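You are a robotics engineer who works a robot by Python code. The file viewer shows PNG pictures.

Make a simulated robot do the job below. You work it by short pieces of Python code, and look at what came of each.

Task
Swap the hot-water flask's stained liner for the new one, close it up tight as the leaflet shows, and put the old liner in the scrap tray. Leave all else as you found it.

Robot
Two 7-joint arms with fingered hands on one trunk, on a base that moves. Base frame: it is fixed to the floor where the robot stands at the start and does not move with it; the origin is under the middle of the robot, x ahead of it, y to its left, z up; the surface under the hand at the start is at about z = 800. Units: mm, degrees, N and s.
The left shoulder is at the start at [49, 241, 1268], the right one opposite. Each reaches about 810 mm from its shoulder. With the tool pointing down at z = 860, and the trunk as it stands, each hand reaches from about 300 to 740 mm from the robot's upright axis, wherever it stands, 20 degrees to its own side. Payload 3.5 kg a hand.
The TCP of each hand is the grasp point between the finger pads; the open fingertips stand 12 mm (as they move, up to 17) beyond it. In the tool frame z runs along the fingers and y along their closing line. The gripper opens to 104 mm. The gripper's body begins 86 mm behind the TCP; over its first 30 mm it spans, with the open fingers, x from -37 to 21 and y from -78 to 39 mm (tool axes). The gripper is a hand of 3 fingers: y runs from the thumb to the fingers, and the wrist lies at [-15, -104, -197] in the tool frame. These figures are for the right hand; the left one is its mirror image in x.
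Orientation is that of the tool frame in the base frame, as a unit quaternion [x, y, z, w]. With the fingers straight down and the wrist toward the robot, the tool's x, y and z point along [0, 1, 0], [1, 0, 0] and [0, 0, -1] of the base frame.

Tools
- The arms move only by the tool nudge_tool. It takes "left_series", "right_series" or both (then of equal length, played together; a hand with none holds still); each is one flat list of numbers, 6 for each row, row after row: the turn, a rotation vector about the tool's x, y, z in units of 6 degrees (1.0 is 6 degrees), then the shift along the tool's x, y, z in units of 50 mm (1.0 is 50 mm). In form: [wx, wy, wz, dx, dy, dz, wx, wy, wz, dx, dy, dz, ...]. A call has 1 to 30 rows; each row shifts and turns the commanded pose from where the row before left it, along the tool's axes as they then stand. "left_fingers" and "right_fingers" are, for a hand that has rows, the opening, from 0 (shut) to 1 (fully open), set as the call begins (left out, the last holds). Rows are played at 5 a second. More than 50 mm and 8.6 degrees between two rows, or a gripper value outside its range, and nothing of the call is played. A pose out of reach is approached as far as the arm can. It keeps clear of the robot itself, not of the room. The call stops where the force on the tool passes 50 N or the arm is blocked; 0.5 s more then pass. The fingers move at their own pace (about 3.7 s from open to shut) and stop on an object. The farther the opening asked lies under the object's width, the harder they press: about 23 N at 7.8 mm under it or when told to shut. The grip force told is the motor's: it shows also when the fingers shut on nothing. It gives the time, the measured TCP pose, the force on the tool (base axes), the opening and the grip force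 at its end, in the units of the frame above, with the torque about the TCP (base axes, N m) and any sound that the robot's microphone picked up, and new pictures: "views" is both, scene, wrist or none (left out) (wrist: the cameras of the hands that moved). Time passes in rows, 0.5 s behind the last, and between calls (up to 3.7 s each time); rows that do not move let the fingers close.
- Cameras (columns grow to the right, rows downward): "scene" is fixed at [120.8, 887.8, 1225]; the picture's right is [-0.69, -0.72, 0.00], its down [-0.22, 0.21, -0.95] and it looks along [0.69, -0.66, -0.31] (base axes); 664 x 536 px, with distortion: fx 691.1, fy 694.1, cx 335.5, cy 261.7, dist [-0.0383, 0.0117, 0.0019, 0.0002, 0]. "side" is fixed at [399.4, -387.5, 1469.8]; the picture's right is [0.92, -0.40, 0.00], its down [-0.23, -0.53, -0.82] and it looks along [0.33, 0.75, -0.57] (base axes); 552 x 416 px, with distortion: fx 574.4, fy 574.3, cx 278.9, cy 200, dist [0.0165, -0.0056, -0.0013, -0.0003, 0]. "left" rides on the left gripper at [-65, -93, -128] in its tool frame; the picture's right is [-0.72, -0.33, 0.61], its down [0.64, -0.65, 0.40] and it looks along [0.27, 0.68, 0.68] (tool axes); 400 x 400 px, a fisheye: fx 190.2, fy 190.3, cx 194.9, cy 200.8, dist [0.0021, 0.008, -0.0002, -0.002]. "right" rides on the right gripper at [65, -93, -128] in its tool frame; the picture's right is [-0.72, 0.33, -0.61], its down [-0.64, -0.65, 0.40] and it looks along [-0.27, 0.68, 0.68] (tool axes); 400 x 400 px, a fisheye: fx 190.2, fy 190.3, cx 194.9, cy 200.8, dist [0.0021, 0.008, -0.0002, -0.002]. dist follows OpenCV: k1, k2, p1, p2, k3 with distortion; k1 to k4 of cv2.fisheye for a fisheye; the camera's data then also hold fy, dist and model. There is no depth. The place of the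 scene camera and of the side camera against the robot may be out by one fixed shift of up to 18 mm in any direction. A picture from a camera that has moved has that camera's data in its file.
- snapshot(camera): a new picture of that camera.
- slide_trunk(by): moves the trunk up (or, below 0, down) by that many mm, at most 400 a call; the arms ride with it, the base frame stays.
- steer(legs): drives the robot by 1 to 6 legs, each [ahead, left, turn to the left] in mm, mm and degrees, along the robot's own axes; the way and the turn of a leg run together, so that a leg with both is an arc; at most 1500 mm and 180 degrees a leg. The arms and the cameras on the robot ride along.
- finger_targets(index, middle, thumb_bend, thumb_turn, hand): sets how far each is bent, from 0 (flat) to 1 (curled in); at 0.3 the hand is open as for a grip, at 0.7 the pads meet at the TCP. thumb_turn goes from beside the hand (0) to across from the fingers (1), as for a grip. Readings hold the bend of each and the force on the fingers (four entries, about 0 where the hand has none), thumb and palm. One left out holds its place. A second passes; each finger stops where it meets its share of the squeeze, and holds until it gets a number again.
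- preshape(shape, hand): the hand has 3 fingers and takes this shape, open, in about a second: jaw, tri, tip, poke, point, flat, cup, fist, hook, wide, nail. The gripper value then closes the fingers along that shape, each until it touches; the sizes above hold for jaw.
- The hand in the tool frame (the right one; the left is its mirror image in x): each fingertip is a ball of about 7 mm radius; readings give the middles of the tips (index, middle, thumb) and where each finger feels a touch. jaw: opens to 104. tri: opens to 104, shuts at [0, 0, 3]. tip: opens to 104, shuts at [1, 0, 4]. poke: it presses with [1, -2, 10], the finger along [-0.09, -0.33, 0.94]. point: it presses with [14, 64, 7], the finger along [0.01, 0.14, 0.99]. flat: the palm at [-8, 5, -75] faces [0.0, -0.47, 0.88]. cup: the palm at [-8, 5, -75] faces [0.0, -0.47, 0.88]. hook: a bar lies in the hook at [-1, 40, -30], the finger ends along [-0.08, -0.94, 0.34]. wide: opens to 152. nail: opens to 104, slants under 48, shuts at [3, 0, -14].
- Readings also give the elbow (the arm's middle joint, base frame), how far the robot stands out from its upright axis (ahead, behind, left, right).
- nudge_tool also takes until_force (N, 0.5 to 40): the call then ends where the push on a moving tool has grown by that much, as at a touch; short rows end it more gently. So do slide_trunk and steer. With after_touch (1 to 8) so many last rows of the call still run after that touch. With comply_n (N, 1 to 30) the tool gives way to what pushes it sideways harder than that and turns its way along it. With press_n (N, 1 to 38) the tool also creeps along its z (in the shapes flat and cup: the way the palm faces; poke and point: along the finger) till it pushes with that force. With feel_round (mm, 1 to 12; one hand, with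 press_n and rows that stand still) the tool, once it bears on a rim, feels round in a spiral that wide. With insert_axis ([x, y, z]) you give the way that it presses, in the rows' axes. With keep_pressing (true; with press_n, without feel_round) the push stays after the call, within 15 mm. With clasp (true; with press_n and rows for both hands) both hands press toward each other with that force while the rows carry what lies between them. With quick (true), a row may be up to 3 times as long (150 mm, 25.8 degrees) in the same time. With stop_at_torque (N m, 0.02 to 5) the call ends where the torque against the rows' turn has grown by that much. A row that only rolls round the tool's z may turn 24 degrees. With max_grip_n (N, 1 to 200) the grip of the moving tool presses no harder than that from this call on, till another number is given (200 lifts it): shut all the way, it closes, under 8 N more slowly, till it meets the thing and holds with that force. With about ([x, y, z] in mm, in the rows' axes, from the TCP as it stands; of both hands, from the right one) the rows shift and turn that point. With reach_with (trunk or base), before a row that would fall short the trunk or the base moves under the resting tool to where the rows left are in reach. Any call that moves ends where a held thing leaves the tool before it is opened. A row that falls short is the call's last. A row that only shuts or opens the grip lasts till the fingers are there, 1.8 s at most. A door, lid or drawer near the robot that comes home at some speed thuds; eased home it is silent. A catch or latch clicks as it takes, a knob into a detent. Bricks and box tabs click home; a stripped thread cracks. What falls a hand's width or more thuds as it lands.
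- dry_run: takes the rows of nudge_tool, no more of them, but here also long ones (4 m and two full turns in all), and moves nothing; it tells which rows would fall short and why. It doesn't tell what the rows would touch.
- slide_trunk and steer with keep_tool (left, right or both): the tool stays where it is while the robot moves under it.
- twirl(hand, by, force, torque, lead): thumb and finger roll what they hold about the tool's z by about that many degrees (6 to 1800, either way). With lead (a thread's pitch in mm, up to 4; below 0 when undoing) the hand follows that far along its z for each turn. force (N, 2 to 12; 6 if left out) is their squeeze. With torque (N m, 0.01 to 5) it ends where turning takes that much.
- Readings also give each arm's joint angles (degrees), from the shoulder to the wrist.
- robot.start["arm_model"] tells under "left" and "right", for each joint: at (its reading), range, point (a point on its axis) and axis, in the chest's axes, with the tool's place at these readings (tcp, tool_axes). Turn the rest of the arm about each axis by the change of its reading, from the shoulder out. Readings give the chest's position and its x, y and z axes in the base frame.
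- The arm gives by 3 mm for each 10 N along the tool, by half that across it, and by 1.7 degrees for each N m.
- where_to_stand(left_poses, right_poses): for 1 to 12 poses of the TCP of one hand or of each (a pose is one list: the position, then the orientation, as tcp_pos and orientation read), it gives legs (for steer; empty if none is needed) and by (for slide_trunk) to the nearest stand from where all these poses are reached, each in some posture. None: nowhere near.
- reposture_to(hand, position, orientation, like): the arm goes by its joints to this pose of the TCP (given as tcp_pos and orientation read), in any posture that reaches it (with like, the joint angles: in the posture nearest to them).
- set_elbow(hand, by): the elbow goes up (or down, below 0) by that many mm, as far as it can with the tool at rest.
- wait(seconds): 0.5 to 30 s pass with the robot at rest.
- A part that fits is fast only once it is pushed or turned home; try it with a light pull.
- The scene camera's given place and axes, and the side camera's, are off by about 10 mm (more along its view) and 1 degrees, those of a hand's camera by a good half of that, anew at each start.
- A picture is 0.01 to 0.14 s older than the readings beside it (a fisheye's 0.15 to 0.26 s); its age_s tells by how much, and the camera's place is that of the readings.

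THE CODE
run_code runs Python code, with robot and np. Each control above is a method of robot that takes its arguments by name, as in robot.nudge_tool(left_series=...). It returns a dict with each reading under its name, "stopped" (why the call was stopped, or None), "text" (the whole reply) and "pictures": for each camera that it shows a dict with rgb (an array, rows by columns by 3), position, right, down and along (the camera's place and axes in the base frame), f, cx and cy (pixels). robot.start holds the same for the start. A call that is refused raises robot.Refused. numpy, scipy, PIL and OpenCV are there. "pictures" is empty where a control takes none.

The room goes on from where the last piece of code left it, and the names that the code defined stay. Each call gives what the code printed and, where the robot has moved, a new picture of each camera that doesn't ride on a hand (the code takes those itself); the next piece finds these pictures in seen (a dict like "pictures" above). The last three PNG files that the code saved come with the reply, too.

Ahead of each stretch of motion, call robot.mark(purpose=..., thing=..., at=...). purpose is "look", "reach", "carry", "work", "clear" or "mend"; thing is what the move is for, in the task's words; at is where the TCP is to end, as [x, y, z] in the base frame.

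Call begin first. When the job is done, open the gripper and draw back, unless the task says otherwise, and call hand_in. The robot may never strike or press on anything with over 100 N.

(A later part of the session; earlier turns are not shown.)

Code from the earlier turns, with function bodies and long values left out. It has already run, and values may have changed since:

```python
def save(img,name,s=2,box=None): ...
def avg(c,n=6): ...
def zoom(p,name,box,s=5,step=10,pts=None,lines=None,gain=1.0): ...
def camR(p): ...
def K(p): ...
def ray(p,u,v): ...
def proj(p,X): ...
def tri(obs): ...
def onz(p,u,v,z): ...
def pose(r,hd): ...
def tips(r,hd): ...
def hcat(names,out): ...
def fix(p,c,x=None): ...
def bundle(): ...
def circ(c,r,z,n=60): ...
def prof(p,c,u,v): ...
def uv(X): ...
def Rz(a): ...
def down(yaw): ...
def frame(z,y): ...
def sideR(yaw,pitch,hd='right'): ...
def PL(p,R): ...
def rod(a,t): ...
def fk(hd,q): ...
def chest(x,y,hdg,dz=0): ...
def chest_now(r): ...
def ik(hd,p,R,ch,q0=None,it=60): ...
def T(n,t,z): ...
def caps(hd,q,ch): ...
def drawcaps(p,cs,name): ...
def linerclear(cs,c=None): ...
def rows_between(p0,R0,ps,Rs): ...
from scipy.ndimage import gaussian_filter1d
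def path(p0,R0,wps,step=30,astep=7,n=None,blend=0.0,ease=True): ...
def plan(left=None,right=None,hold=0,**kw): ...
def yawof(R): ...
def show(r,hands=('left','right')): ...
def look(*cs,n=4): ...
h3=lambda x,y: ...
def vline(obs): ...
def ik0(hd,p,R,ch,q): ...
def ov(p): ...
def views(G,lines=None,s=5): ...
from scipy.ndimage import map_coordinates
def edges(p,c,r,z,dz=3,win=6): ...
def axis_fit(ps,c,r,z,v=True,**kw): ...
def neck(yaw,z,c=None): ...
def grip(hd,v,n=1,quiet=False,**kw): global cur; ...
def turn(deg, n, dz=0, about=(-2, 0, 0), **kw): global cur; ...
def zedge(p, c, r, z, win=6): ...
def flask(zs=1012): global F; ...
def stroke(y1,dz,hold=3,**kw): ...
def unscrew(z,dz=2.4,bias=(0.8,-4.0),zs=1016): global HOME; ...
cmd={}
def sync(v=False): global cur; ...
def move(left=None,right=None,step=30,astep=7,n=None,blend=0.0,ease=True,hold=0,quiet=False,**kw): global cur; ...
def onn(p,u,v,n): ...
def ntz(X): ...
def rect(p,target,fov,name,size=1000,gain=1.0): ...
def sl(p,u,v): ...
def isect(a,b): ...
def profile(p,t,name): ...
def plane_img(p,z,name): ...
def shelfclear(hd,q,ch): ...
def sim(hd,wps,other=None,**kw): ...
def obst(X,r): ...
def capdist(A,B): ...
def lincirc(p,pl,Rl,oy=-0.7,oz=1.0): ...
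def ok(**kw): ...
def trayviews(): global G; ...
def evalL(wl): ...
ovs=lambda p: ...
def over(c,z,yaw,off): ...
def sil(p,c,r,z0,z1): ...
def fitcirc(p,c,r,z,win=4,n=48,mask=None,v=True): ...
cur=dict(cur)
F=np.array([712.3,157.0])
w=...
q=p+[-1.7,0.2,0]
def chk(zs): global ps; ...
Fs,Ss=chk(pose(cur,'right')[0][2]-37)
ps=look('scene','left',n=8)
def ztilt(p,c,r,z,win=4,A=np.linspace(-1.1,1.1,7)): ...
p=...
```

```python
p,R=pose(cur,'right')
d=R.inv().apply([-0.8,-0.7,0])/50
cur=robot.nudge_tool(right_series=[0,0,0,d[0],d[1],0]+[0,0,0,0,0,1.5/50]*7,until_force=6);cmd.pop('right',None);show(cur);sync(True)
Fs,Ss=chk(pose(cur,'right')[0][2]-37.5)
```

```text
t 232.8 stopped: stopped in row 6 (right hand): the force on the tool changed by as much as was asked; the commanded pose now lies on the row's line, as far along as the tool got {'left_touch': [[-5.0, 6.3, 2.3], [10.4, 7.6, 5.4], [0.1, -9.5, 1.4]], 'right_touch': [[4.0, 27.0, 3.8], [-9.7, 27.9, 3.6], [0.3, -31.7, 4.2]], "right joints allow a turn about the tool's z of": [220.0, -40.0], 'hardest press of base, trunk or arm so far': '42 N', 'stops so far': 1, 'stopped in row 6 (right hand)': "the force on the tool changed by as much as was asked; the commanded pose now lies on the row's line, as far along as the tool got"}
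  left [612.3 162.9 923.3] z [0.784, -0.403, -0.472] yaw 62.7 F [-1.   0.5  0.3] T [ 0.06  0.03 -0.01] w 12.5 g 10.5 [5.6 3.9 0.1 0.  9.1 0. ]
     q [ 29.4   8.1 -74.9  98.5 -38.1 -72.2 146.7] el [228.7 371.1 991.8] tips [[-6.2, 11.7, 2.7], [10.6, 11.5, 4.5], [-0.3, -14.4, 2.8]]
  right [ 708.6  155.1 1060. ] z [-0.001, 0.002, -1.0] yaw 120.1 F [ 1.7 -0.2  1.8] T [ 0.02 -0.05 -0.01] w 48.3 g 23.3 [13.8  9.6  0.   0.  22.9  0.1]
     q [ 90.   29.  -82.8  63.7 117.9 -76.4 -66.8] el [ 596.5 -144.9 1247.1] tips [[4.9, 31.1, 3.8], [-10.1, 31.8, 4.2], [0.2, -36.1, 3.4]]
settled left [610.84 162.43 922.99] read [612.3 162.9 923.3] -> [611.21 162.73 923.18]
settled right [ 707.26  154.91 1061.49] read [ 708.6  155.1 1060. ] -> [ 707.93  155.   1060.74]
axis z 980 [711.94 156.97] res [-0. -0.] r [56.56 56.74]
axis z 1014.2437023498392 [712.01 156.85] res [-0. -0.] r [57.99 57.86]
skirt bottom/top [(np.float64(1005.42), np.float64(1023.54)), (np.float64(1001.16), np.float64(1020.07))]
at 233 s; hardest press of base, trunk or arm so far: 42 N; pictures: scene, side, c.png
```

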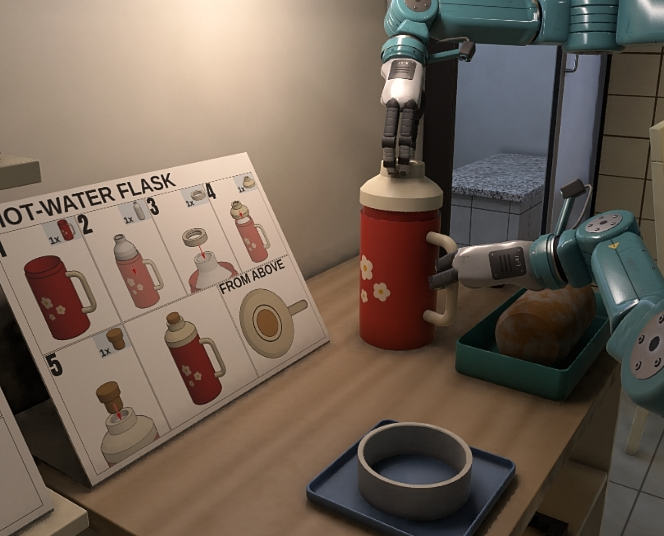

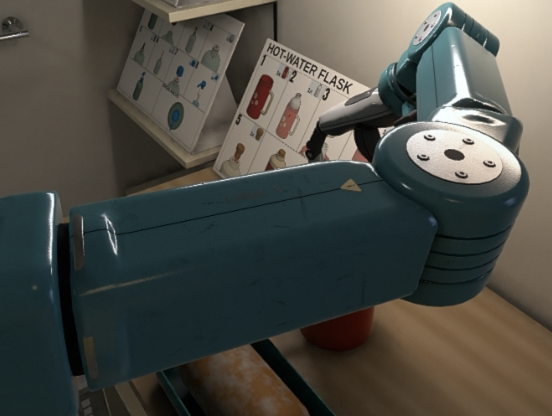

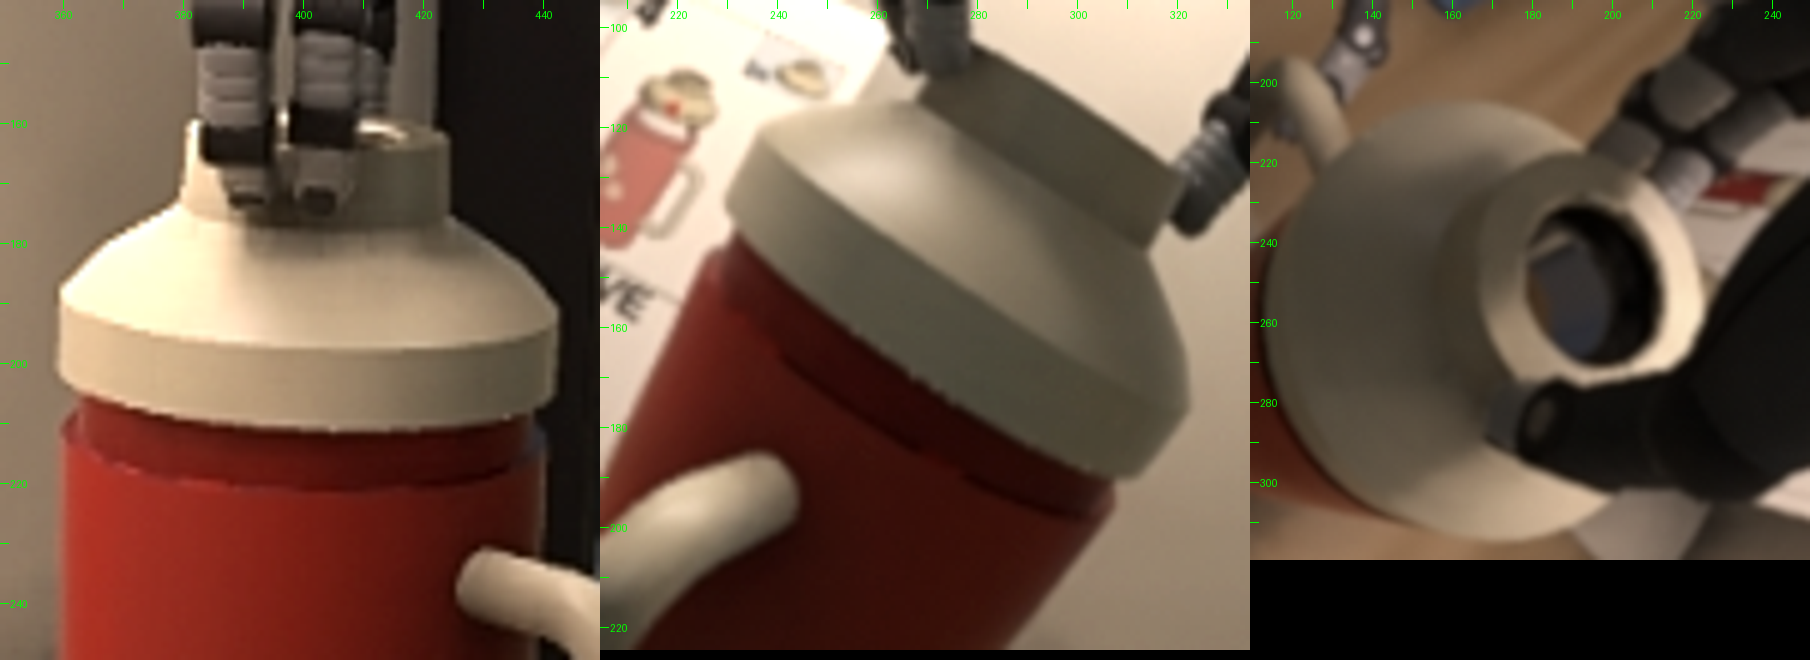

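```python
s=robot.snapshot(camera='right');print([k for k in s.keys()])
ps=look('scene','left','right',n=10)
for p,z in zip(ps,(1005.6,1002)):
    a=ztilt(p,Ss,57.9,z);b=ztilt(p,Ss,57.9,z+18.3)
for z,r in ((984,56.5),(1009,57.9),(1017,57.9),(1050,30.5)):
    axis_fit(ps[:2],F,r,z,dz=1.5,win=3)
zoom(ps[2],'d.png',(160,210,230,285),12,gain=2.5)
```

```text
['stopped', 'text', 'taken', 'pictures']
  ang [ 68.  89. 110. 131. 152. 173. 194.] z [1006.  1006.2 1005.9 1005.5 1004.7 1003.7 1003.1]
  ang [ 68.  89. 110. 131. 152. 173. 194.] z [1024.5 1024.4 1024.2 1023.8 1023.  1022.  1021.1]
  ang [128. 149. 170. 191. 212. 233. 254.] z [1003.1 1002.8 1002.  1001.1 1000.3  999.7 1000. ]
  ang [128. 149. 170. 191. 212. 233. 254.] z [1022.3 1021.2 1020.5 1019.6 1018.6 1018.1 1020.3]
axis z 984 [711.95 156.99] res [-0.  0.] r [56.52 56.79]
axis z 1009 [711.99 157.12] res [0. 0.] r [58.08 57.96]
axis z 1017 [712.04 156.86] res [0. 0.] r [57.95 57.75]
axis z 1050 [711.01 156.1 ] res [-0.  0.] r [30.64 31.91]
at 233 s; hardest press of base, trunk or arm so far: 42 N; pictures: d.png
```

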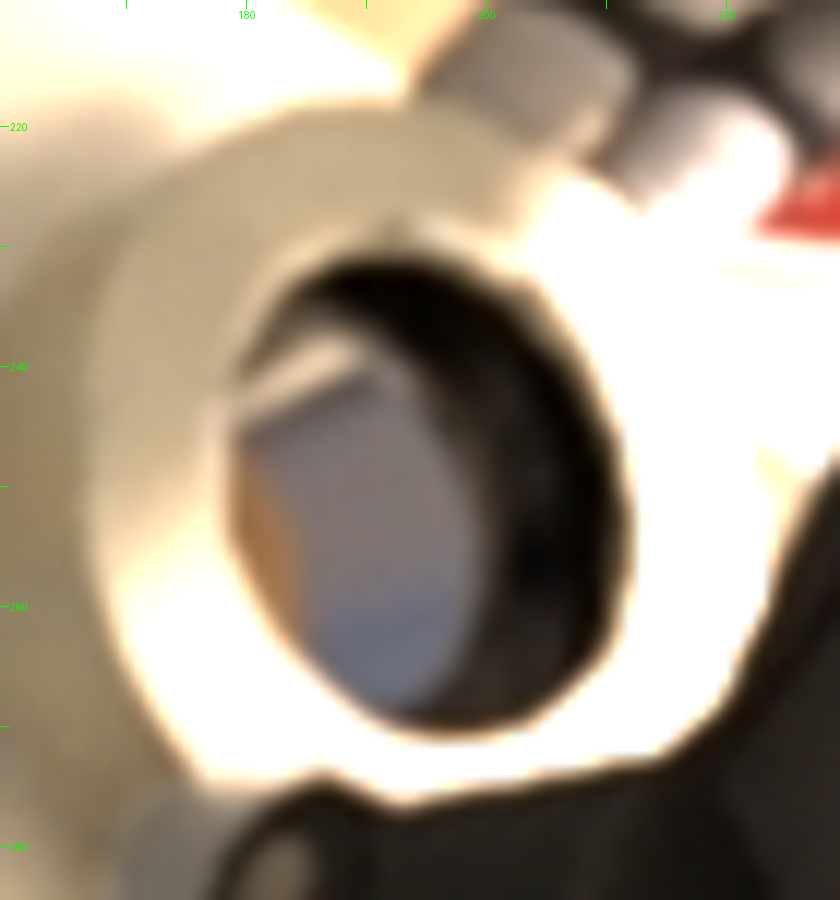

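```python
for z in (812,820,850,870,890,905,935,950,970,984):
    o=[]
    for p in ps[:2]:
        m,d,r=edges(p,F,56.6,z,dz=3,win=5);o+=[round(d+r-56.6,2),round(d-(r-56.6),2)]
    print(z,o)
Fm=[];Tm=[]
for i in range(2):
    cur=robot.wait(seconds=0.5);Fm.append(cur['right_ft_force']);Tm.append(cur['right_torque'])
    print({k:v for k,v in cur.items() if 'force' in k or 'torque' in k})
```

```text
812 [np.float64(0.91), np.float64(3.23), np.float64(4.11), np.float64(1.75)]
820 [np.float64(1.06), np.float64(2.74), np.float64(0.09), np.float64(1.47)]
850 [np.float64(1.05), np.float64(1.8), np.float64(1.82), np.float64(0.95)]
870 [np.float64(-1.87), np.float64(1.44), np.float64(1.65), np.float64(0.67)]
890 [np.float64(-3.45), np.float64(-2.24), np.float64(1.45), np.float64(0.42)]
905 [np.float64(-0.97), np.float64(2.52), np.float64(0.74), np.float64(0.41)]
935 [np.float64(0.77), np.float64(0.29), np.float64(0.68), np.float64(0.18)]
950 [np.float64(-0.11), np.float64(-3.06), np.float64(0.44), np.float64(0.07)]
970 [np.float64(-0.16), np.float64(-0.47), np.float64(0.18), np.float64(-0.06)]
984 [np.float64(-0.39), np.float64(-0.24), np.float64(0.32), np.float64(-0.23)]
{'left_ft_force': [0.2, 0.4, -0.3], 'left_mean force': [-0.74, 0.56, -0.36], 'left_torque': [0.03, 0.03, 0.01], 'left_finger_force': 10.5, 'left_finger forces': [5.6, 3.8, 0.0, 0.1, 9.2, 0.1], 'right_ft_force': [1.1, 0.0, 1.4], 'right_mean force': [0.92, 0.04, 1.24], 'right_torque': [-0.02, -0.01, 0.01], 'right_finger_force': 23.2, 'right_finger forces': [13.9, 9.6, 0.0, 0.0, 23.0, 0.1]}
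{'left_ft_force': [-1.2, 0.7, 0.0], 'left_mean force': [-0.95, 0.41, -0.16], 'left_torque': [0.03, 0.02, -0.01], 'left_finger_force': 11.6, 'left_finger forces': [5.7, 4.4, 0.1, 0.0, 9.5, 0.0], 'right_ft_force': [0.7, -1.0, 1.7], 'right_mean force': [0.97, -0.2, 1.61], 'right_torque': [-0.04, -0.03, 0.0], 'right_finger_force': 22.8, 'right_finger forces': [13.9, 9.6, 0.0, 0.1, 23.0, 0.1]}
at 234 s; hardest press of base, trunk or arm so far: 42 N; pictures: scene, side
```

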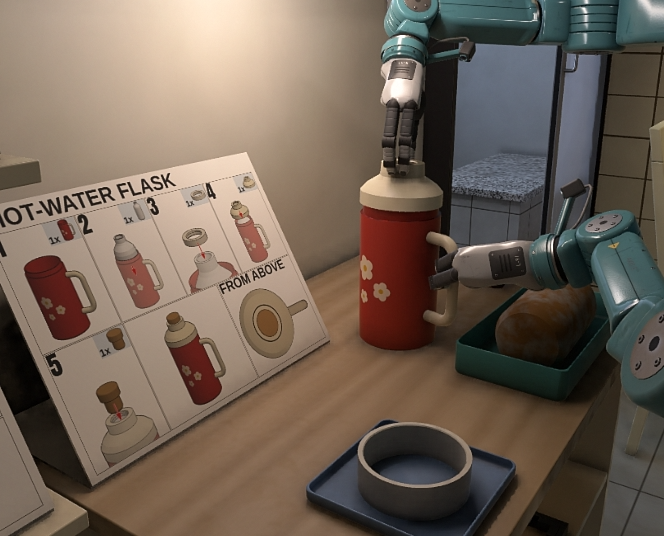

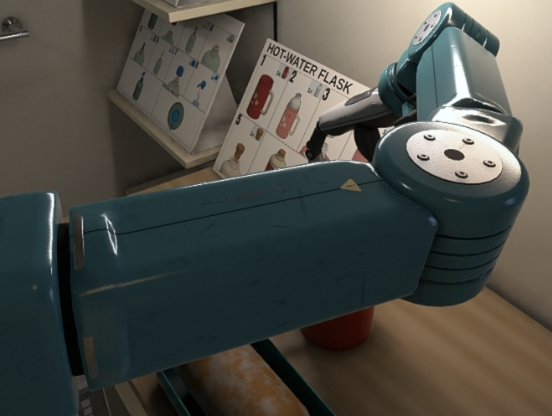

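```python
robot.mark(purpose='work',thing='flask shoulder',at=[712,157,1052])
HOME=np.array([712.2,157.2])
def screw(y1,tq=0.25,pn=3,off=(-1.5,-1.2),dz=0,astep=8.2,**kw):
    sync();p,R=pose(cur,'right');y0=yawof(R)
    c0=(p+R.apply([off[0],off[1],0]))[:2]
    ys=np.linspace(y0,y1,7)[1:]
    w=[over(c0+(HOME-c0)*(i+1)/6,p[2]+dz*(i+1)/6,y,off) for i,y in enumerate(ys)]
    if pn: kw['press_n']=pn
    if ok(right=w,astep=astep,ease=False):
        move(right=w,astep=astep,ease=False,stop_at_torque=tq,quiet=True,**kw)
        if not cur['stopped']: show(cur)
        else: show(cur,['left'])
        sync(True)
screw(40)
Fs,Ss=chk(pose(cur,'right')[0][2]-37.5)
```

```text
t 236.2 stopped: None {'left_touch': [[-5.3, 7.3, 2.3], [9.6, 7.3, 3.8], [-0.2, -8.3, 1.7]], 'right_touch': [[4.3, 27.9, 3.6], [-9.9, 28.3, 3.8], [-0.6, -32.3, 3.9]], "right joints allow a turn about the tool's z of": [130.0, -110.0], 'hardest press of base, trunk or arm so far': '42 N', 'stops so far': 1}
  left [612.6 163.  923.2] z [0.784, -0.403, -0.472] yaw 62.7 F [ 0.3  1.2 -0.2] T [-0.01 -0.03 -0.01] w 12.6 g 10.6 [5.9 4.2 0.  0.1 9.3 0. ]
     q [ 29.4   8.1 -74.9  98.4 -38.1 -72.1 146.7] el [228.7 371.1 991.8] tips [[-5.8, 10.9, 2.3], [10.1, 11.9, 2.7], [-0.7, -14.4, 2.9]]
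  right [ 713.1  159.1 1054.9] z [-0.001, -0.011, -1.0] yaw 39.8 F [ 0.4 -0.2  2.7] T [-0.22  0.27  0.07] w 48.2 g 22.8 [14.4  9.5  0.   0.1 24.1  0. ]
     q [ 96.3  38.2 -94.8 101.7  61.3 -62.4  54.2] el [ 592.9 -190.5 1271.6] tips [[5.8, 31.2, 4.2], [-10.1, 31.8, 4.2], [0.2, -36.1, 3.4]]
settled left [611.04 162.6  922.87] read [612.6 163.  923.2] -> [611.62 162.71 923.13]
settled right [ 712.71  159.64 1056.13] read [ 713.1  159.1 1054.9] -> [ 712.9   159.37 1055.52]
axis z 980 [712.41 156.45] res [-0. -0.] r [56.6  56.62]
axis z 1009.0168281140668 [713.04 156.44] res [-0. -0.] r [57.97 57.88]
skirt bottom/top [(np.float64(998.12), np.float64(1016.29)), (np.float64(995.68), np.float64(1014.08))]
at 236 s; hardest press of base, trunk or arm so far: 42 N; pictures: scene, side, c.png
```

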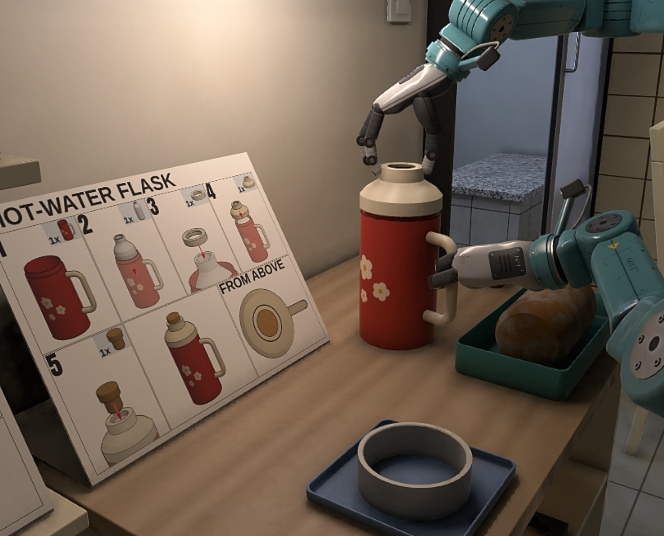

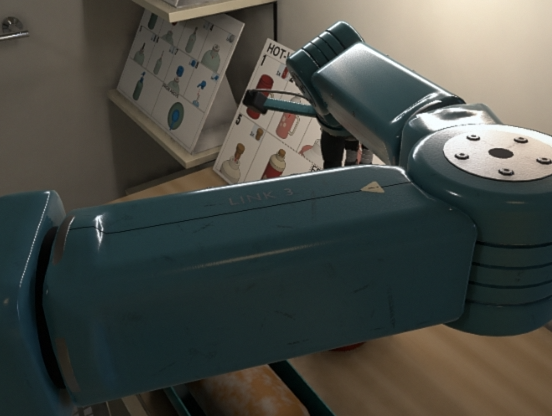

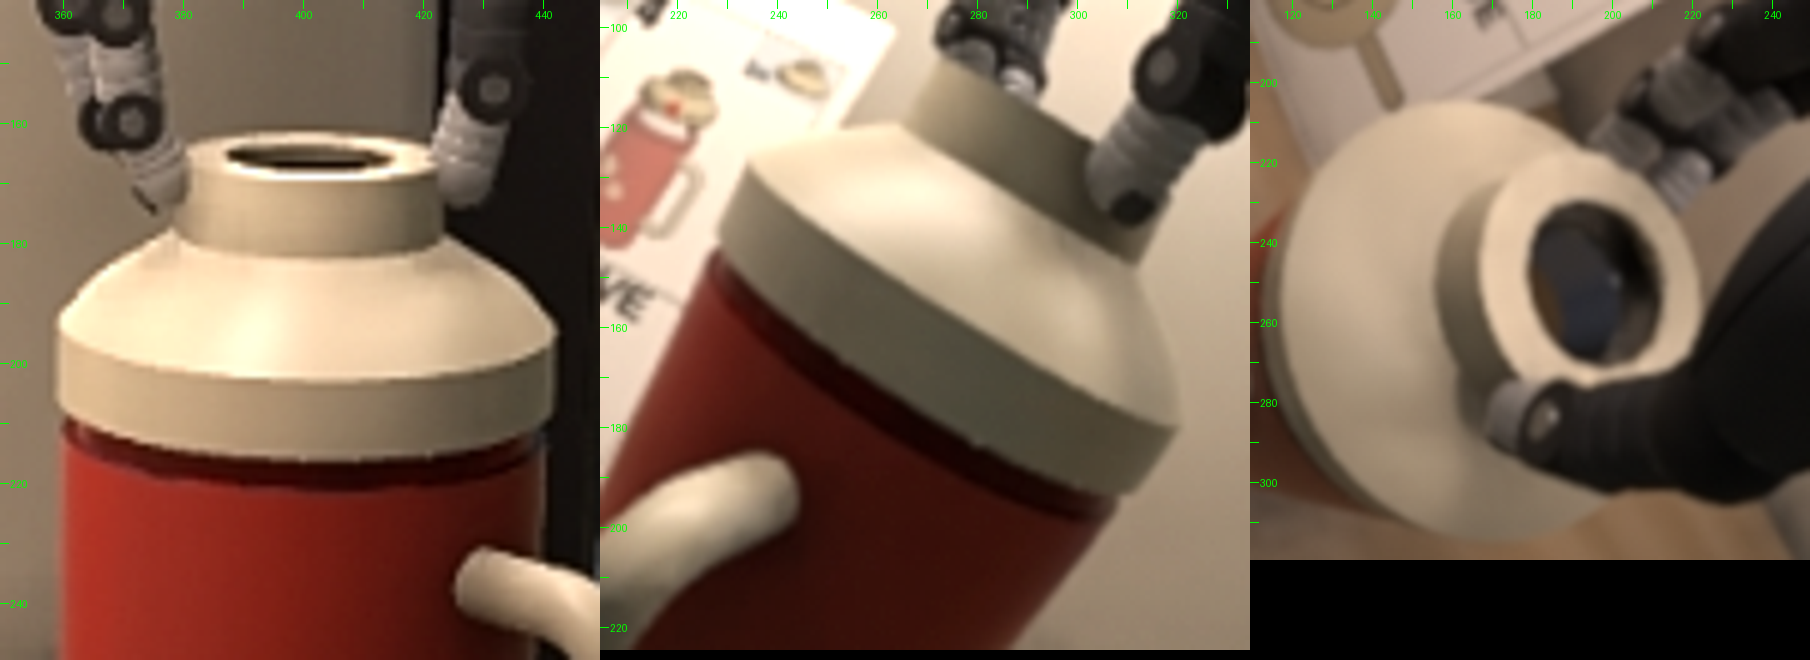

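```python
for p,z in zip(ps,(998,995.5)):
    a=ztilt(p,Ss,57.9,z,win=3)
screw(-68)
Fs,Ss=chk(pose(cur,'right')[0][2]-39)
for p,z in zip(ps,(997,994.5)):
    a=ztilt(p,Ss,57.9,z,win=3)
```

```text
ang [ 68.  89. 110. 131. 152. 173. 194.] z [998.6 998.5 998.4 998.2 998.1 997.8 998.1]
  ang [128. 149. 170. 191. 212. 233. 254.] z [993.7 996.  995.9 995.8 995.6 995.6 996.3]
t 239.4 stopped: None {'left_touch': [[-5.7, 7.0, 1.9], [10.0, 6.9, 4.6], [-0.6, -7.2, 2.1]], 'right_touch': [[4.1, 27.5, 3.4], [-9.4, 27.3, 3.4], [-0.8, -31.3, 4.7]], "right joints allow a turn about the tool's z of": [30.0, -220.0], 'hardest press of base, trunk or arm so far': '42 N', 'stops so far': 1}
  left [612.2 163.2 923.2] z [0.785, -0.401, -0.473] yaw 62.9 F [-1.6  0.8 -0.5] T [ 0.03  0.01 -0.02] w 12.7 g 10.9 [6.2 3.8 0.  0.  9.6 0.1]
     q [ 29.4   8.1 -74.9  98.5 -38.2 -72.2 146.7] el [226.5 373.6 995.2] tips [[-6.6, 11.2, 4.2], [10.1, 11.9, 2.7], [-0.6, -13.9, 1.8]]
  right [ 713.4  157.  1053.7] z [0.002, 0.009, -1.0] yaw -67.9 F [1.2 0.2 0.6] T [0.22 0.07 0.06] w 47.8 g 22.6 [15.2 10.   0.   0.  23.7  0.1]
     q [  95.2    5.   -94.3   60.6   70.4 -116.2  141.3] el [ 575.8  -19.4 1267.5] tips [[6.2, 31.7, 4.1], [-10.1, 31.8, 4.2], [0.2, -36.1, 3.4]]
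settled left [611.37 163.58 922.4 ] read [612.2 163.2 923.2] -> [611.7  163.05 922.96]
settled right [ 715.4   155.77 1054.78] read [ 713.4  157.  1053.7] -> [ 714.4   156.38 1054.24]
axis z 980 [711.55 157.59] res [0. 0.] r [56.62 56.47]
axis z 1006.2389839968541 [712.04 157.63] res [-0.  0.] r [58.09 57.63]
skirt bottom/top [(np.float64(996.96), np.float64(1015.03)), (np.float64(994.5), np.float64(1012.83))]
  ang [ 68.  89. 110. 131. 152. 173. 194.] z [997.5 997.3 997.3 996.9 997.  997.  997.1]
  ang [128. 149. 170. 191. 212. 233. 254.] z [992.5 994.7 994.7 994.6 994.6 994.7 992.7]
at 239 s; hardest press of base, trunk or arm so far: 42 N; pictures: scene, side, c.png
```

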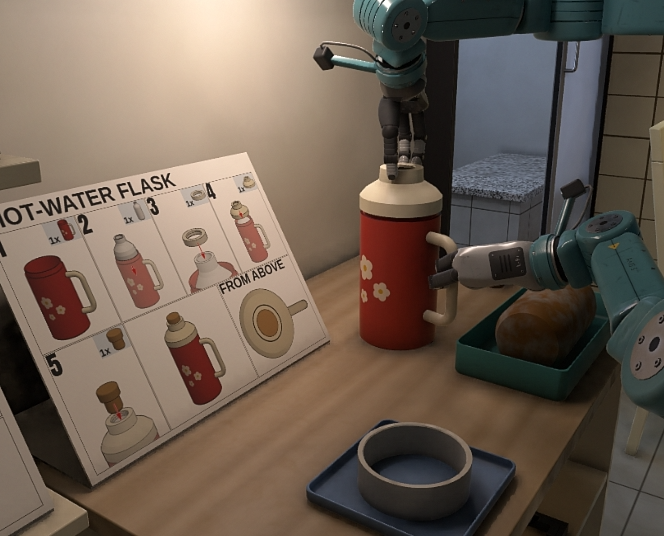

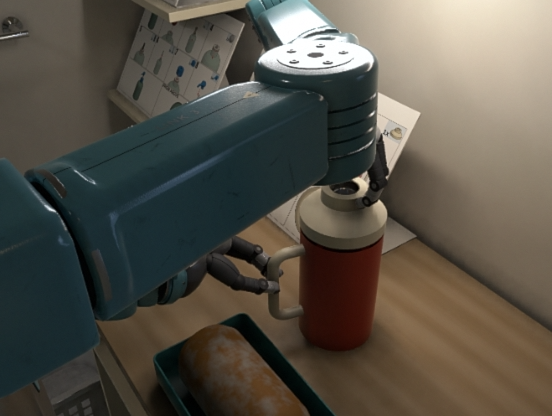

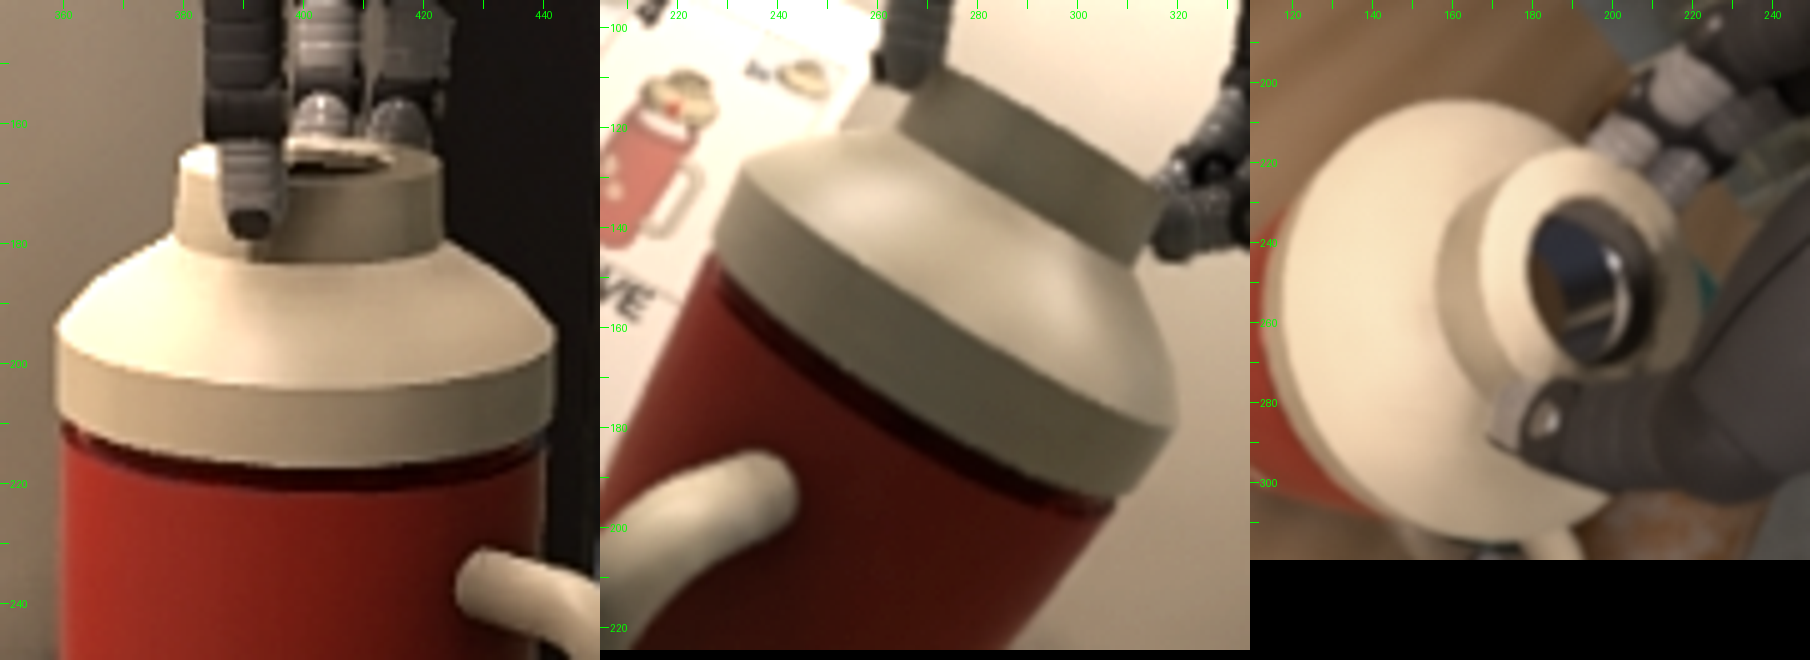

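```python
def back(y1,z,op=0.74):
    global cur
    sync();p,R=pose(cur,'right');y0=yawof(R);D=y1-y0
    n=int(np.ceil(abs(D)/13))+1;wt=np.ones(n);wt[[0,-1]]=.5;wt=wt/wt.sum()*D
    d=R.inv().apply(np.r_[neck(y1,z,HOME)[0][:2]-p[:2],0])/50
    rows=[0.0]*12+[0,0,0,d[0]/2,d[1]/2,0]*2+sum([[0,0,-a/6,0,0,0] for a in wt],[])
    t=robot.dry_run(right_series=rows)['text']
    if not t.startswith('every row'): print(t);return False
    cur=robot.nudge_tool(right_series=rows,right_fingers=op);cmd.pop('right',None);show(cur,['right'])
    if cur['stopped']: return False
    sync(True)
    move(right=[neck(y1,z,HOME)],n=2,hold=4,right_fingers=0.3,quiet=True);show(cur,['right'])
    return not cur['stopped']
if back(118,1051.5):
    Fs,Ss=chk(1015)
    screw(-66)
    Fs,Ss=chk(1013)
```

```text
t 244.9 stopped: None {'left_touch': [[-4.8, 6.7, 1.9], [11.0, 6.7, 4.3], [-0.7, -8.1, 1.6]], "right joints allow a turn about the tool's z of": [220.0, -30.0], 'hardest press of base, trunk or arm so far': '42 N', 'stops so far': 1}
  right [ 711.1  157.4 1052.8] z [0.001, 0.011, -1.0] yaw 118.4 F [ 0.6  0.2 -0.3] T [-0.01 -0.01  0.03] w 76.7 g 0.0 [0.  0.1 0.  0.  0.  0. ]
     q [ 91.9  29.6 -88.2  64.2 121.5 -72.2 -67.1] el [ 598.3 -145.9 1253.4] tips [[6.3, 46.4, 4.2], [-11.3, 45.8, 3.9], [-0.3, -47.4, 2.9]]
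settled left [611.63 163.23 922.39] read [612.4 162.8 923.1] -> [611.86 163.03 922.85]
settled right [ 708.77  156.81 1053.25] read [ 711.1  157.4 1052.8] -> [ 709.94  157.11 1053.02]
t 246.2 stopped: None {'left_mean force': [0.22, 0.16, -0.3], 'left_touch': [[-5.0, 7.2, 2.7], [11.1, 7.8, 3.1], [-0.7, -7.7, 2.4]], 'right_mean force': [0.05, -0.33, 1.08], 'right_touch': [[5.5, 30.3, 4.0], [-12.0, 28.2, 3.4], [-0.7, -29.9, 3.4]], "right joints allow a turn about the tool's z of": [210.0, -30.0], 'hardest press of base, trunk or arm so far': '42 N', 'stops so far': 1}
  right [ 711.5  155.8 1050.3] z [0.001, -0.004, -1.0] yaw 117.7 F [ 0.1 -0.5  0.2] T [-0.06 -0.05  0.02] w 50.9 g 23.4 [13.6  7.7  0.1  0.  22.   0. ]
     q [ 92.   29.5 -88.6  64.1 121.  -72.2 -66.3] el [ 600.1 -145.9 1253.9] tips [[5.4, 33.3, 4.0], [-11.9, 34.0, 4.1], [-0.4, -34.8, 2.9]]
axis z 980 [711.97 157.34] res [0. 0.] r [56.7  56.34]
axis z 1006 [712.56 157.31] res [-0. -0.] r [58.06 57.53]
skirt bottom/top [(np.float64(997.06), np.float64(1015.14)), (np.float64(994.38), np.float64(1012.72))]
t 251.3 stopped: None {'left_touch': [[-5.5, 7.3, 1.2], [11.1, 7.2, 5.2], [-1.6, -8.1, 2.0]], 'right_touch': [[5.3, 28.2, 4.3], [-10.6, 29.8, 2.9], [-2.3, -30.3, 2.5]], "right joints allow a turn about the tool's z of": [30.0, -220.0], 'hardest press of base, trunk or arm so far': '42 N', 'stops so far': 1}
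  left [612.1 162.  922.3] z [0.785, -0.402, -0.472] yaw 62.8 F [ 3.3  0.8 -0.1] T [0.03 0.03 0.  ] w 13.3 g 12.4 [7.3 3.9 0.  0.  9.3 0.1]
     q [ 29.5   8.  -74.9  98.3 -38.1 -72.1 146.7] el [229.  368.2 998.1] tips [[-6.3, 10.5, 2.6], [11.4, 12.5, 2.5], [-0.6, -13.9, 1.8]]
  right [ 715.   157.  1049.3] z [0.003, 0.003, -1.0] yaw -65.9 F [-2.8  0.6  2.4] T [0.18 0.1  0.1 ] w 49.8 g 23.0 [13.4  8.3  0.   0.1 23.4  0. ]
     q [  94.1    4.9  -93.4   61.1   68.  -116.1  139.8] el [ 575.4  -23.  1262.4] tips [[5.9, 33.6, 4.2], [-12.1, 33.0, 3.2], [-1.1, -35.2, 2.6]]
settled left [612.23 162.35 923.64] read [612.1 162.  922.3] -> [612.07 162.65 922.87]
settled right [ 715.21  157.24 1049.62] read [ 715.   157.  1049.3] -> [ 715.11  157.12 1049.46]
axis z 980 [713.35 157.78] res [-0. -0.] r [56.53 56.52]
axis z 1004 [714.07 157.73] res [0. 0.] r [58.01 57.69]
skirt bottom/top [(np.float64(994.78), np.float64(1012.89)), (np.float64(993.37), np.float64(1011.82))]
at 251 s; hardest press of base, trunk or arm so far: 42 N; pictures: scene, side, c.png
```

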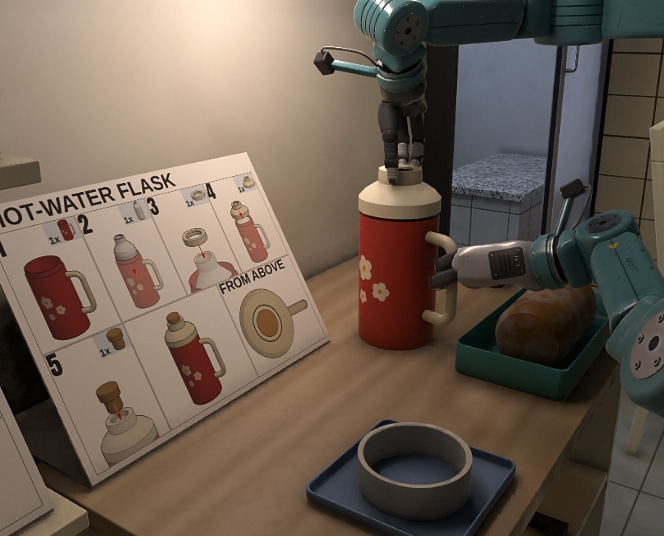

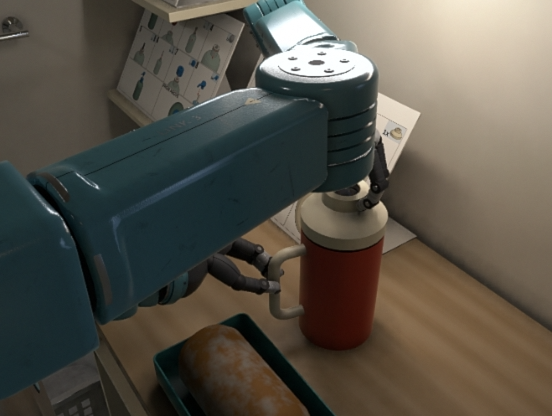

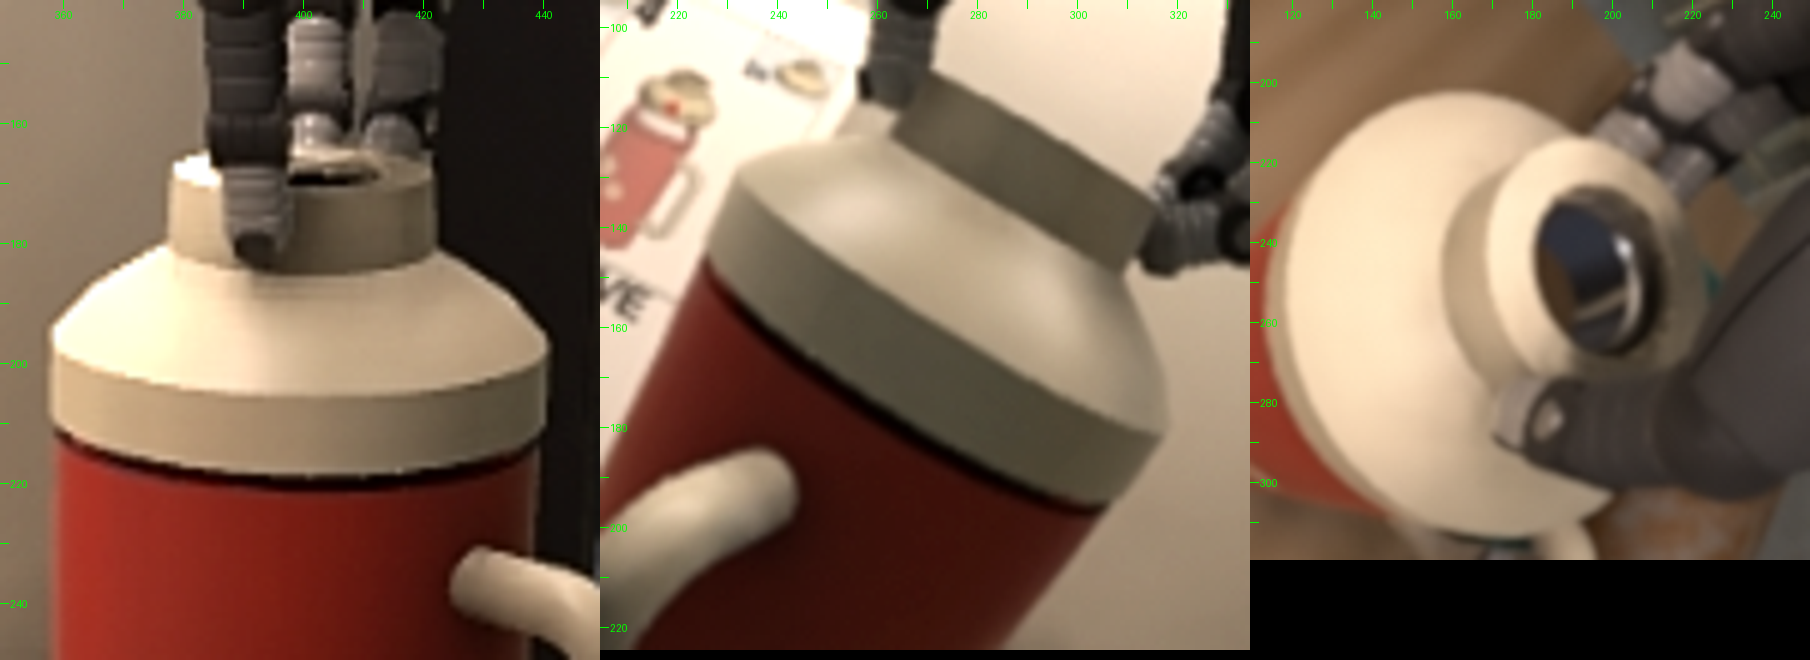

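```python
if back(118,1049):
    Fs,Ss=chk(1013)
    screw(-66,off=(-3,-0.5),tq=0.3)
    Fs,Ss=chk(1011)
```

```text
t 257.3 stopped: None {'left_touch': [[-5.3, 6.8, 2.1], [10.5, 7.7, 4.0], [0.0, -8.8, 3.2]], "right joints allow a turn about the tool's z of": [210.0, -30.0], 'hardest press of base, trunk or arm so far': '42 N', 'stops so far': 1}
  right [ 710.7  158.4 1048. ] z [-0.002, -0.0, -1.0] yaw 117.8 F [0.1 0.3 0.5] T [ 0.02  0.   -0.05] w 76.6 g 0.0 [0.1 0.  0.  0.  0.  0. ]
     q [ 91.8  29.4 -89.   64.1 121.4 -71.7 -66.6] el [ 597.7 -146.  1251.6] tips [[6.3, 45.4, 3.5], [-10.8, 44.0, 3.7], [-0.6, -46.9, 2.8]]
settled left [611.74 162.57 923.56] read [612.8 162.9 922.4] -> [612.17 162.69 922.93]
settled right [ 710.37  156.41 1049.13] read [ 710.7  158.4 1048. ] -> [ 710.53  157.41 1048.57]
t 259.0 stopped: None {'left_mean force': [0.82, 0.12, 0.6], 'left_touch': [[-5.3, 6.7, 1.6], [10.3, 7.3, 5.1], [-0.3, -9.7, 2.6]], 'right_mean force': [-1.1, 0.04, 0.2], 'right_touch': [[5.2, 29.6, 4.1], [-11.4, 29.1, 4.1], [-0.9, -30.4, 3.7]], "right joints allow a turn about the tool's z of": [210.0, -30.0], 'hardest press of base, trunk or arm so far': '42 N', 'stops so far': 1}
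  right [ 711.9  155.8 1048.8] z [-0.001, -0.002, -1.0] yaw 117.8 F [-1.4 -0.7 -0.3] T [ 0.   -0.01  0.04] w 49.7 g 22.7 [14.3  8.3  0.1  0.  22.   0. ]
     q [ 91.8  29.3 -88.9  63.7 121.5 -72.  -66.9] el [ 598.2 -146.9 1252.9] tips [[5.9, 34.2, 3.8], [-12.3, 35.0, 4.2], [-0.1, -33.4, 2.2]]
axis z 980 [712.4  158.01] res [0. 0.] r [56.46 56.58]
axis z 1004 [712.75 157.91] res [0. 0.] r [58.04 57.78]
skirt bottom/top [(np.float64(994.92), np.float64(1012.99)), (np.float64(991.92), np.float64(1010.43))]
t 264.0 stopped: None {'left_touch': [[-5.1, 7.7, 3.0], [10.9, 7.1, 4.7], [-0.3, -8.4, 2.2]], 'right_touch': [[4.6, 28.4, 4.3], [-10.1, 28.4, 3.5], [-2.3, -30.5, 3.4]], "right joints allow a turn about the tool's z of": [30.0, -220.0], 'hardest press of base, trunk or arm so far': '42 N', 'stops so far': 1}
  left [612.7 162.  922.1] z [0.786, -0.401, -0.471] yaw 62.9 F [3.6 0.  0.8] T [0.03 0.01 0.  ] w 12.6 g 11.0 [6.6 4.4 0.  0.1 8.6 0. ]
     q [ 29.5   8.  -74.9  98.2 -38.1 -72.1 146.8] el [231.4 369.3 998. ] tips [[-5.8, 11.5, 3.9], [10.6, 11.5, 3.1], [-1.2, -13.5, 2.6]]
  right [ 715.9  159.2 1045.7] z [0.006, 0.001, -1.0] yaw -66.2 F [-3.4 -1.8  1.2] T [0.03 0.05 0.06] w 48.8 g 23.3 [13.5  8.2  0.   0.1 21.7  0. ]
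     q [  93.2    4.5  -92.5   60.2   66.6 -116.3  139.5] el [ 572.8  -19.3 1257.8] tips [[6.4, 32.1, 4.0], [-9.9, 33.4, 3.9], [-1.2, -35.6, 3.3]]
settled left [612.35 162.92 922.64] read [612.7 162.  922.1] -> [612.23 162.7  922.57]
settled right [ 716.99  158.44 1046.87] read [ 715.9  159.2 1045.7] -> [ 716.45  158.82 1046.29]
axis z 980 [713.69 159.07] res [0. 0.] r [56.51 56.57]
axis z 1002 [714.32 158.94] res [-0. -0.] r [57.73 57.77]
skirt bottom/top [(np.float64(993.02), np.float64(1011.03)), (np.float64(990.34), np.float64(1008.54))]
at 264 s; hardest press of base, trunk or arm so far: 42 N; pictures: scene, side, c.png
```

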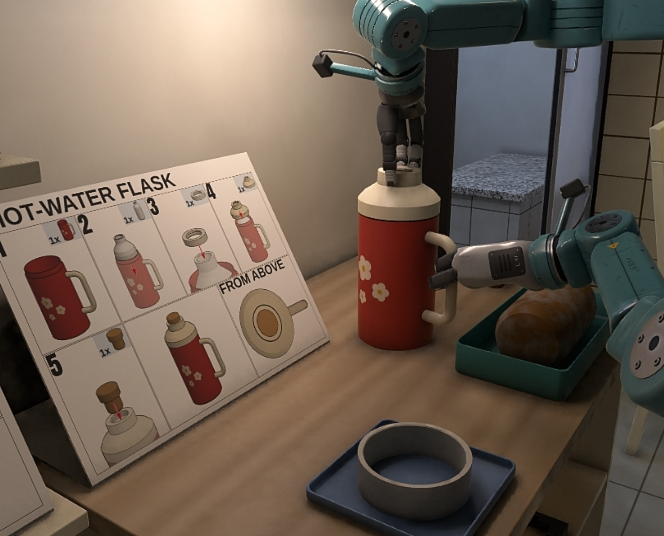

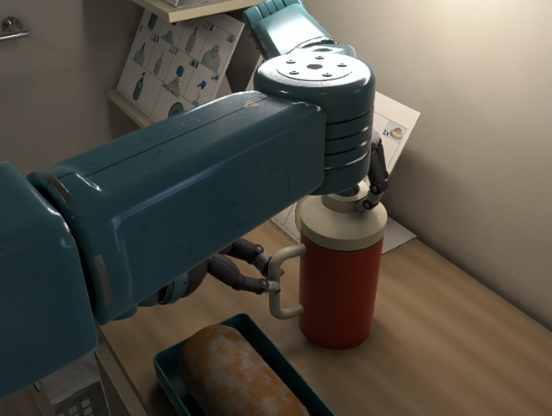

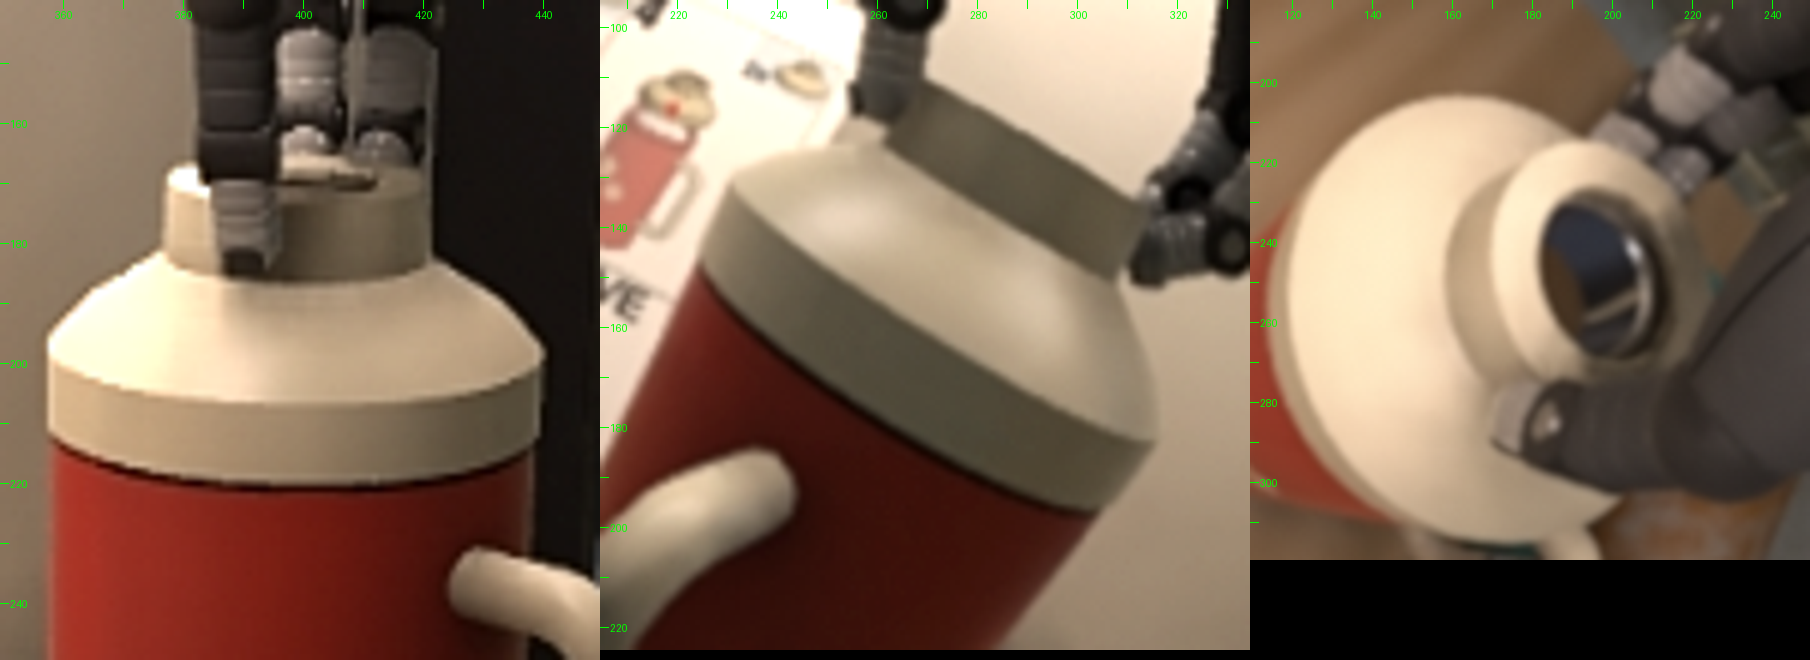

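```python
HOME=np.array([712.0,158.0])
if back(118,1047):
    Fs,Ss=chk(1011)
    screw(-60,off=(-2,-0.3),tq=0.35,astep=6.2)
    Fs,Ss=chk(1009.5)
    print(cur['text'][-300:])
```

```text
t 269.9 stopped: None {'left_touch': [[-4.4, 7.1, 1.5], [9.6, 7.3, 4.0], [-0.1, -8.7, 2.8]], "right joints allow a turn about the tool's z of": [220.0, -30.0], 'hardest press of base, trunk or arm so far': '42 N', 'stops so far': 1}
  right [ 710.3  157.5 1044.9] z [0.003, 0.003, -1.0] yaw 118.0 F [-0.2 -0.3  0.1] T [0.02 0.01 0.01] w 76.8 g 0.1 [0.  0.  0.  0.1 0.1 0.1]
     q [ 91.2  29.4 -88.4  64.3 120.8 -71.4 -66.8] el [ 598.  -146.2 1250.8] tips [[6.8, 45.0, 4.2], [-11.7, 44.8, 3.9], [0.0, -47.1, 3.5]]
settled left [610.83 164.96 923.59] read [611.6 162.7 923. ] -> [611.73 163.27 922.93]
settled right [ 709.09  158.09 1045.78] read [ 710.3  157.5 1044.9] -> [ 709.7   157.79 1045.34]
t 271.6 stopped: None {'left_mean force': [1.12, 0.13, 0.74], 'left_touch': [[-5.6, 6.3, 2.1], [10.4, 7.7, 4.9], [0.1, -8.8, 2.8]], 'right_mean force': [-0.96, 0.38, 0.09], 'right_touch': [[5.6, 31.4, 3.9], [-9.7, 30.0, 3.5], [1.5, -28.6, 3.4]], "right joints allow a turn about the tool's z of": [210.0, -30.0], 'hardest press of base, trunk or arm so far': '42 N', 'stops so far': 1}
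  right [ 712.8  157.2 1045.9] z [-0.001, -0.004, -1.0] yaw 117.9 F [-1.2  0.5  1.2] T [-0.02 -0.02  0.03] w 50.1 g 22.9 [14.7  8.8  0.   0.  21.9  0. ]
     q [ 91.4  28.9 -88.4  63.  121.  -72.4 -67.1] el [ 597.2 -143.4 1252.1] tips [[5.9, 34.9, 3.3], [-11.2, 34.9, 3.7], [-0.1, -34.4, 2.9]]
axis z 980 [710.87 160.34] res [-0.  0.] r [56.38 56.24]
axis z 1002 [711.3  160.24] res [-0. -0.] r [57.73 57.52]
skirt bottom/top [(np.float64(993.81), np.float64(1011.75)), (np.float64(991.81), np.float64(1009.91))]
t 277.8 stopped: None {'left_touch': [[-5.0, 8.0, 2.5], [9.8, 7.3, 4.8], [-1.1, -8.1, 2.0]], 'right_touch': [[6.1, 28.3, 3.6], [-10.3, 29.3, 3.7], [-0.2, -30.0, 3.8]], "right joints allow a turn about the tool's z of": [30.0, -210.0], 'hardest press of base, trunk or arm so far': '42 N', 'stops so far': 1}
  left [612.6 162.4 922.2] z [0.785, -0.402, -0.471] yaw 62.8 F [4.2 0.1 0.1] T [0.03 0.05 0.03] w 12.3 g 10.2 [6.2 3.9 0.  0.  7.3 0.1]
     q [ 29.5   7.9 -74.9  98.1 -38.1 -72.  146.8] el [232.5 373.  994.7] tips [[-6.3, 11.8, 3.0], [11.6, 12.0, 3.9], [-1.1, -14.6, 2.5]]
  right [ 713.2  158.9 1044.2] z [0.0, 0.0, -1.0] yaw -59.7 F [-3.2  1.3  4.3] T [0.05 0.08 0.05] w 49.0 g 23.1 [12.9  9.   0.   0.  24.3  0. ]
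     q [  93.     6.6  -92.5   65.2   64.8 -114.9  136. ] el [ 577.3  -31.8 1257.7] tips [[5.8, 32.8, 4.4], [-10.7, 32.9, 4.3], [0.3, -34.8, 3.1]]
settled left [610.94 164.08 923.04] read [612.6 162.4 922.2] -> [611.62 163.43 922.92]
settled right [ 715.06  159.44 1044.13] read [ 713.2  158.9 1044.2] -> [ 714.13  159.17 1044.17]
axis z 980 [712.85 160.91] res [-0.  0.] r [56.36 56.63]
axis z 1000.5 [713.73 160.82] res [-0. -0.] r [58.08 57.84]
skirt bottom/top [(np.float64(991.58), np.float64(1009.57)), (np.float64(988.71), np.float64(1007.01))]
, up): [-363.0, 391.0]
robot x, y, heading: [158.9, 62.4, 22.4]
stands out: [617.0, 240.0, 311.0, 311.0]
chest position: [184.9, 76.8, 1268.8]
chest axes: [[0.9211, 0.3805, -0.0824], [-0.3819, 0.9242, -0.0004], [0.076, 0.0318, 0.9966]]
hardest press of base, trunk or arm so far: 42 N
stops so far: 1
at 278 s; hardest press of base, trunk or arm so far: 42 N; pictures: scene, side, c.png
```

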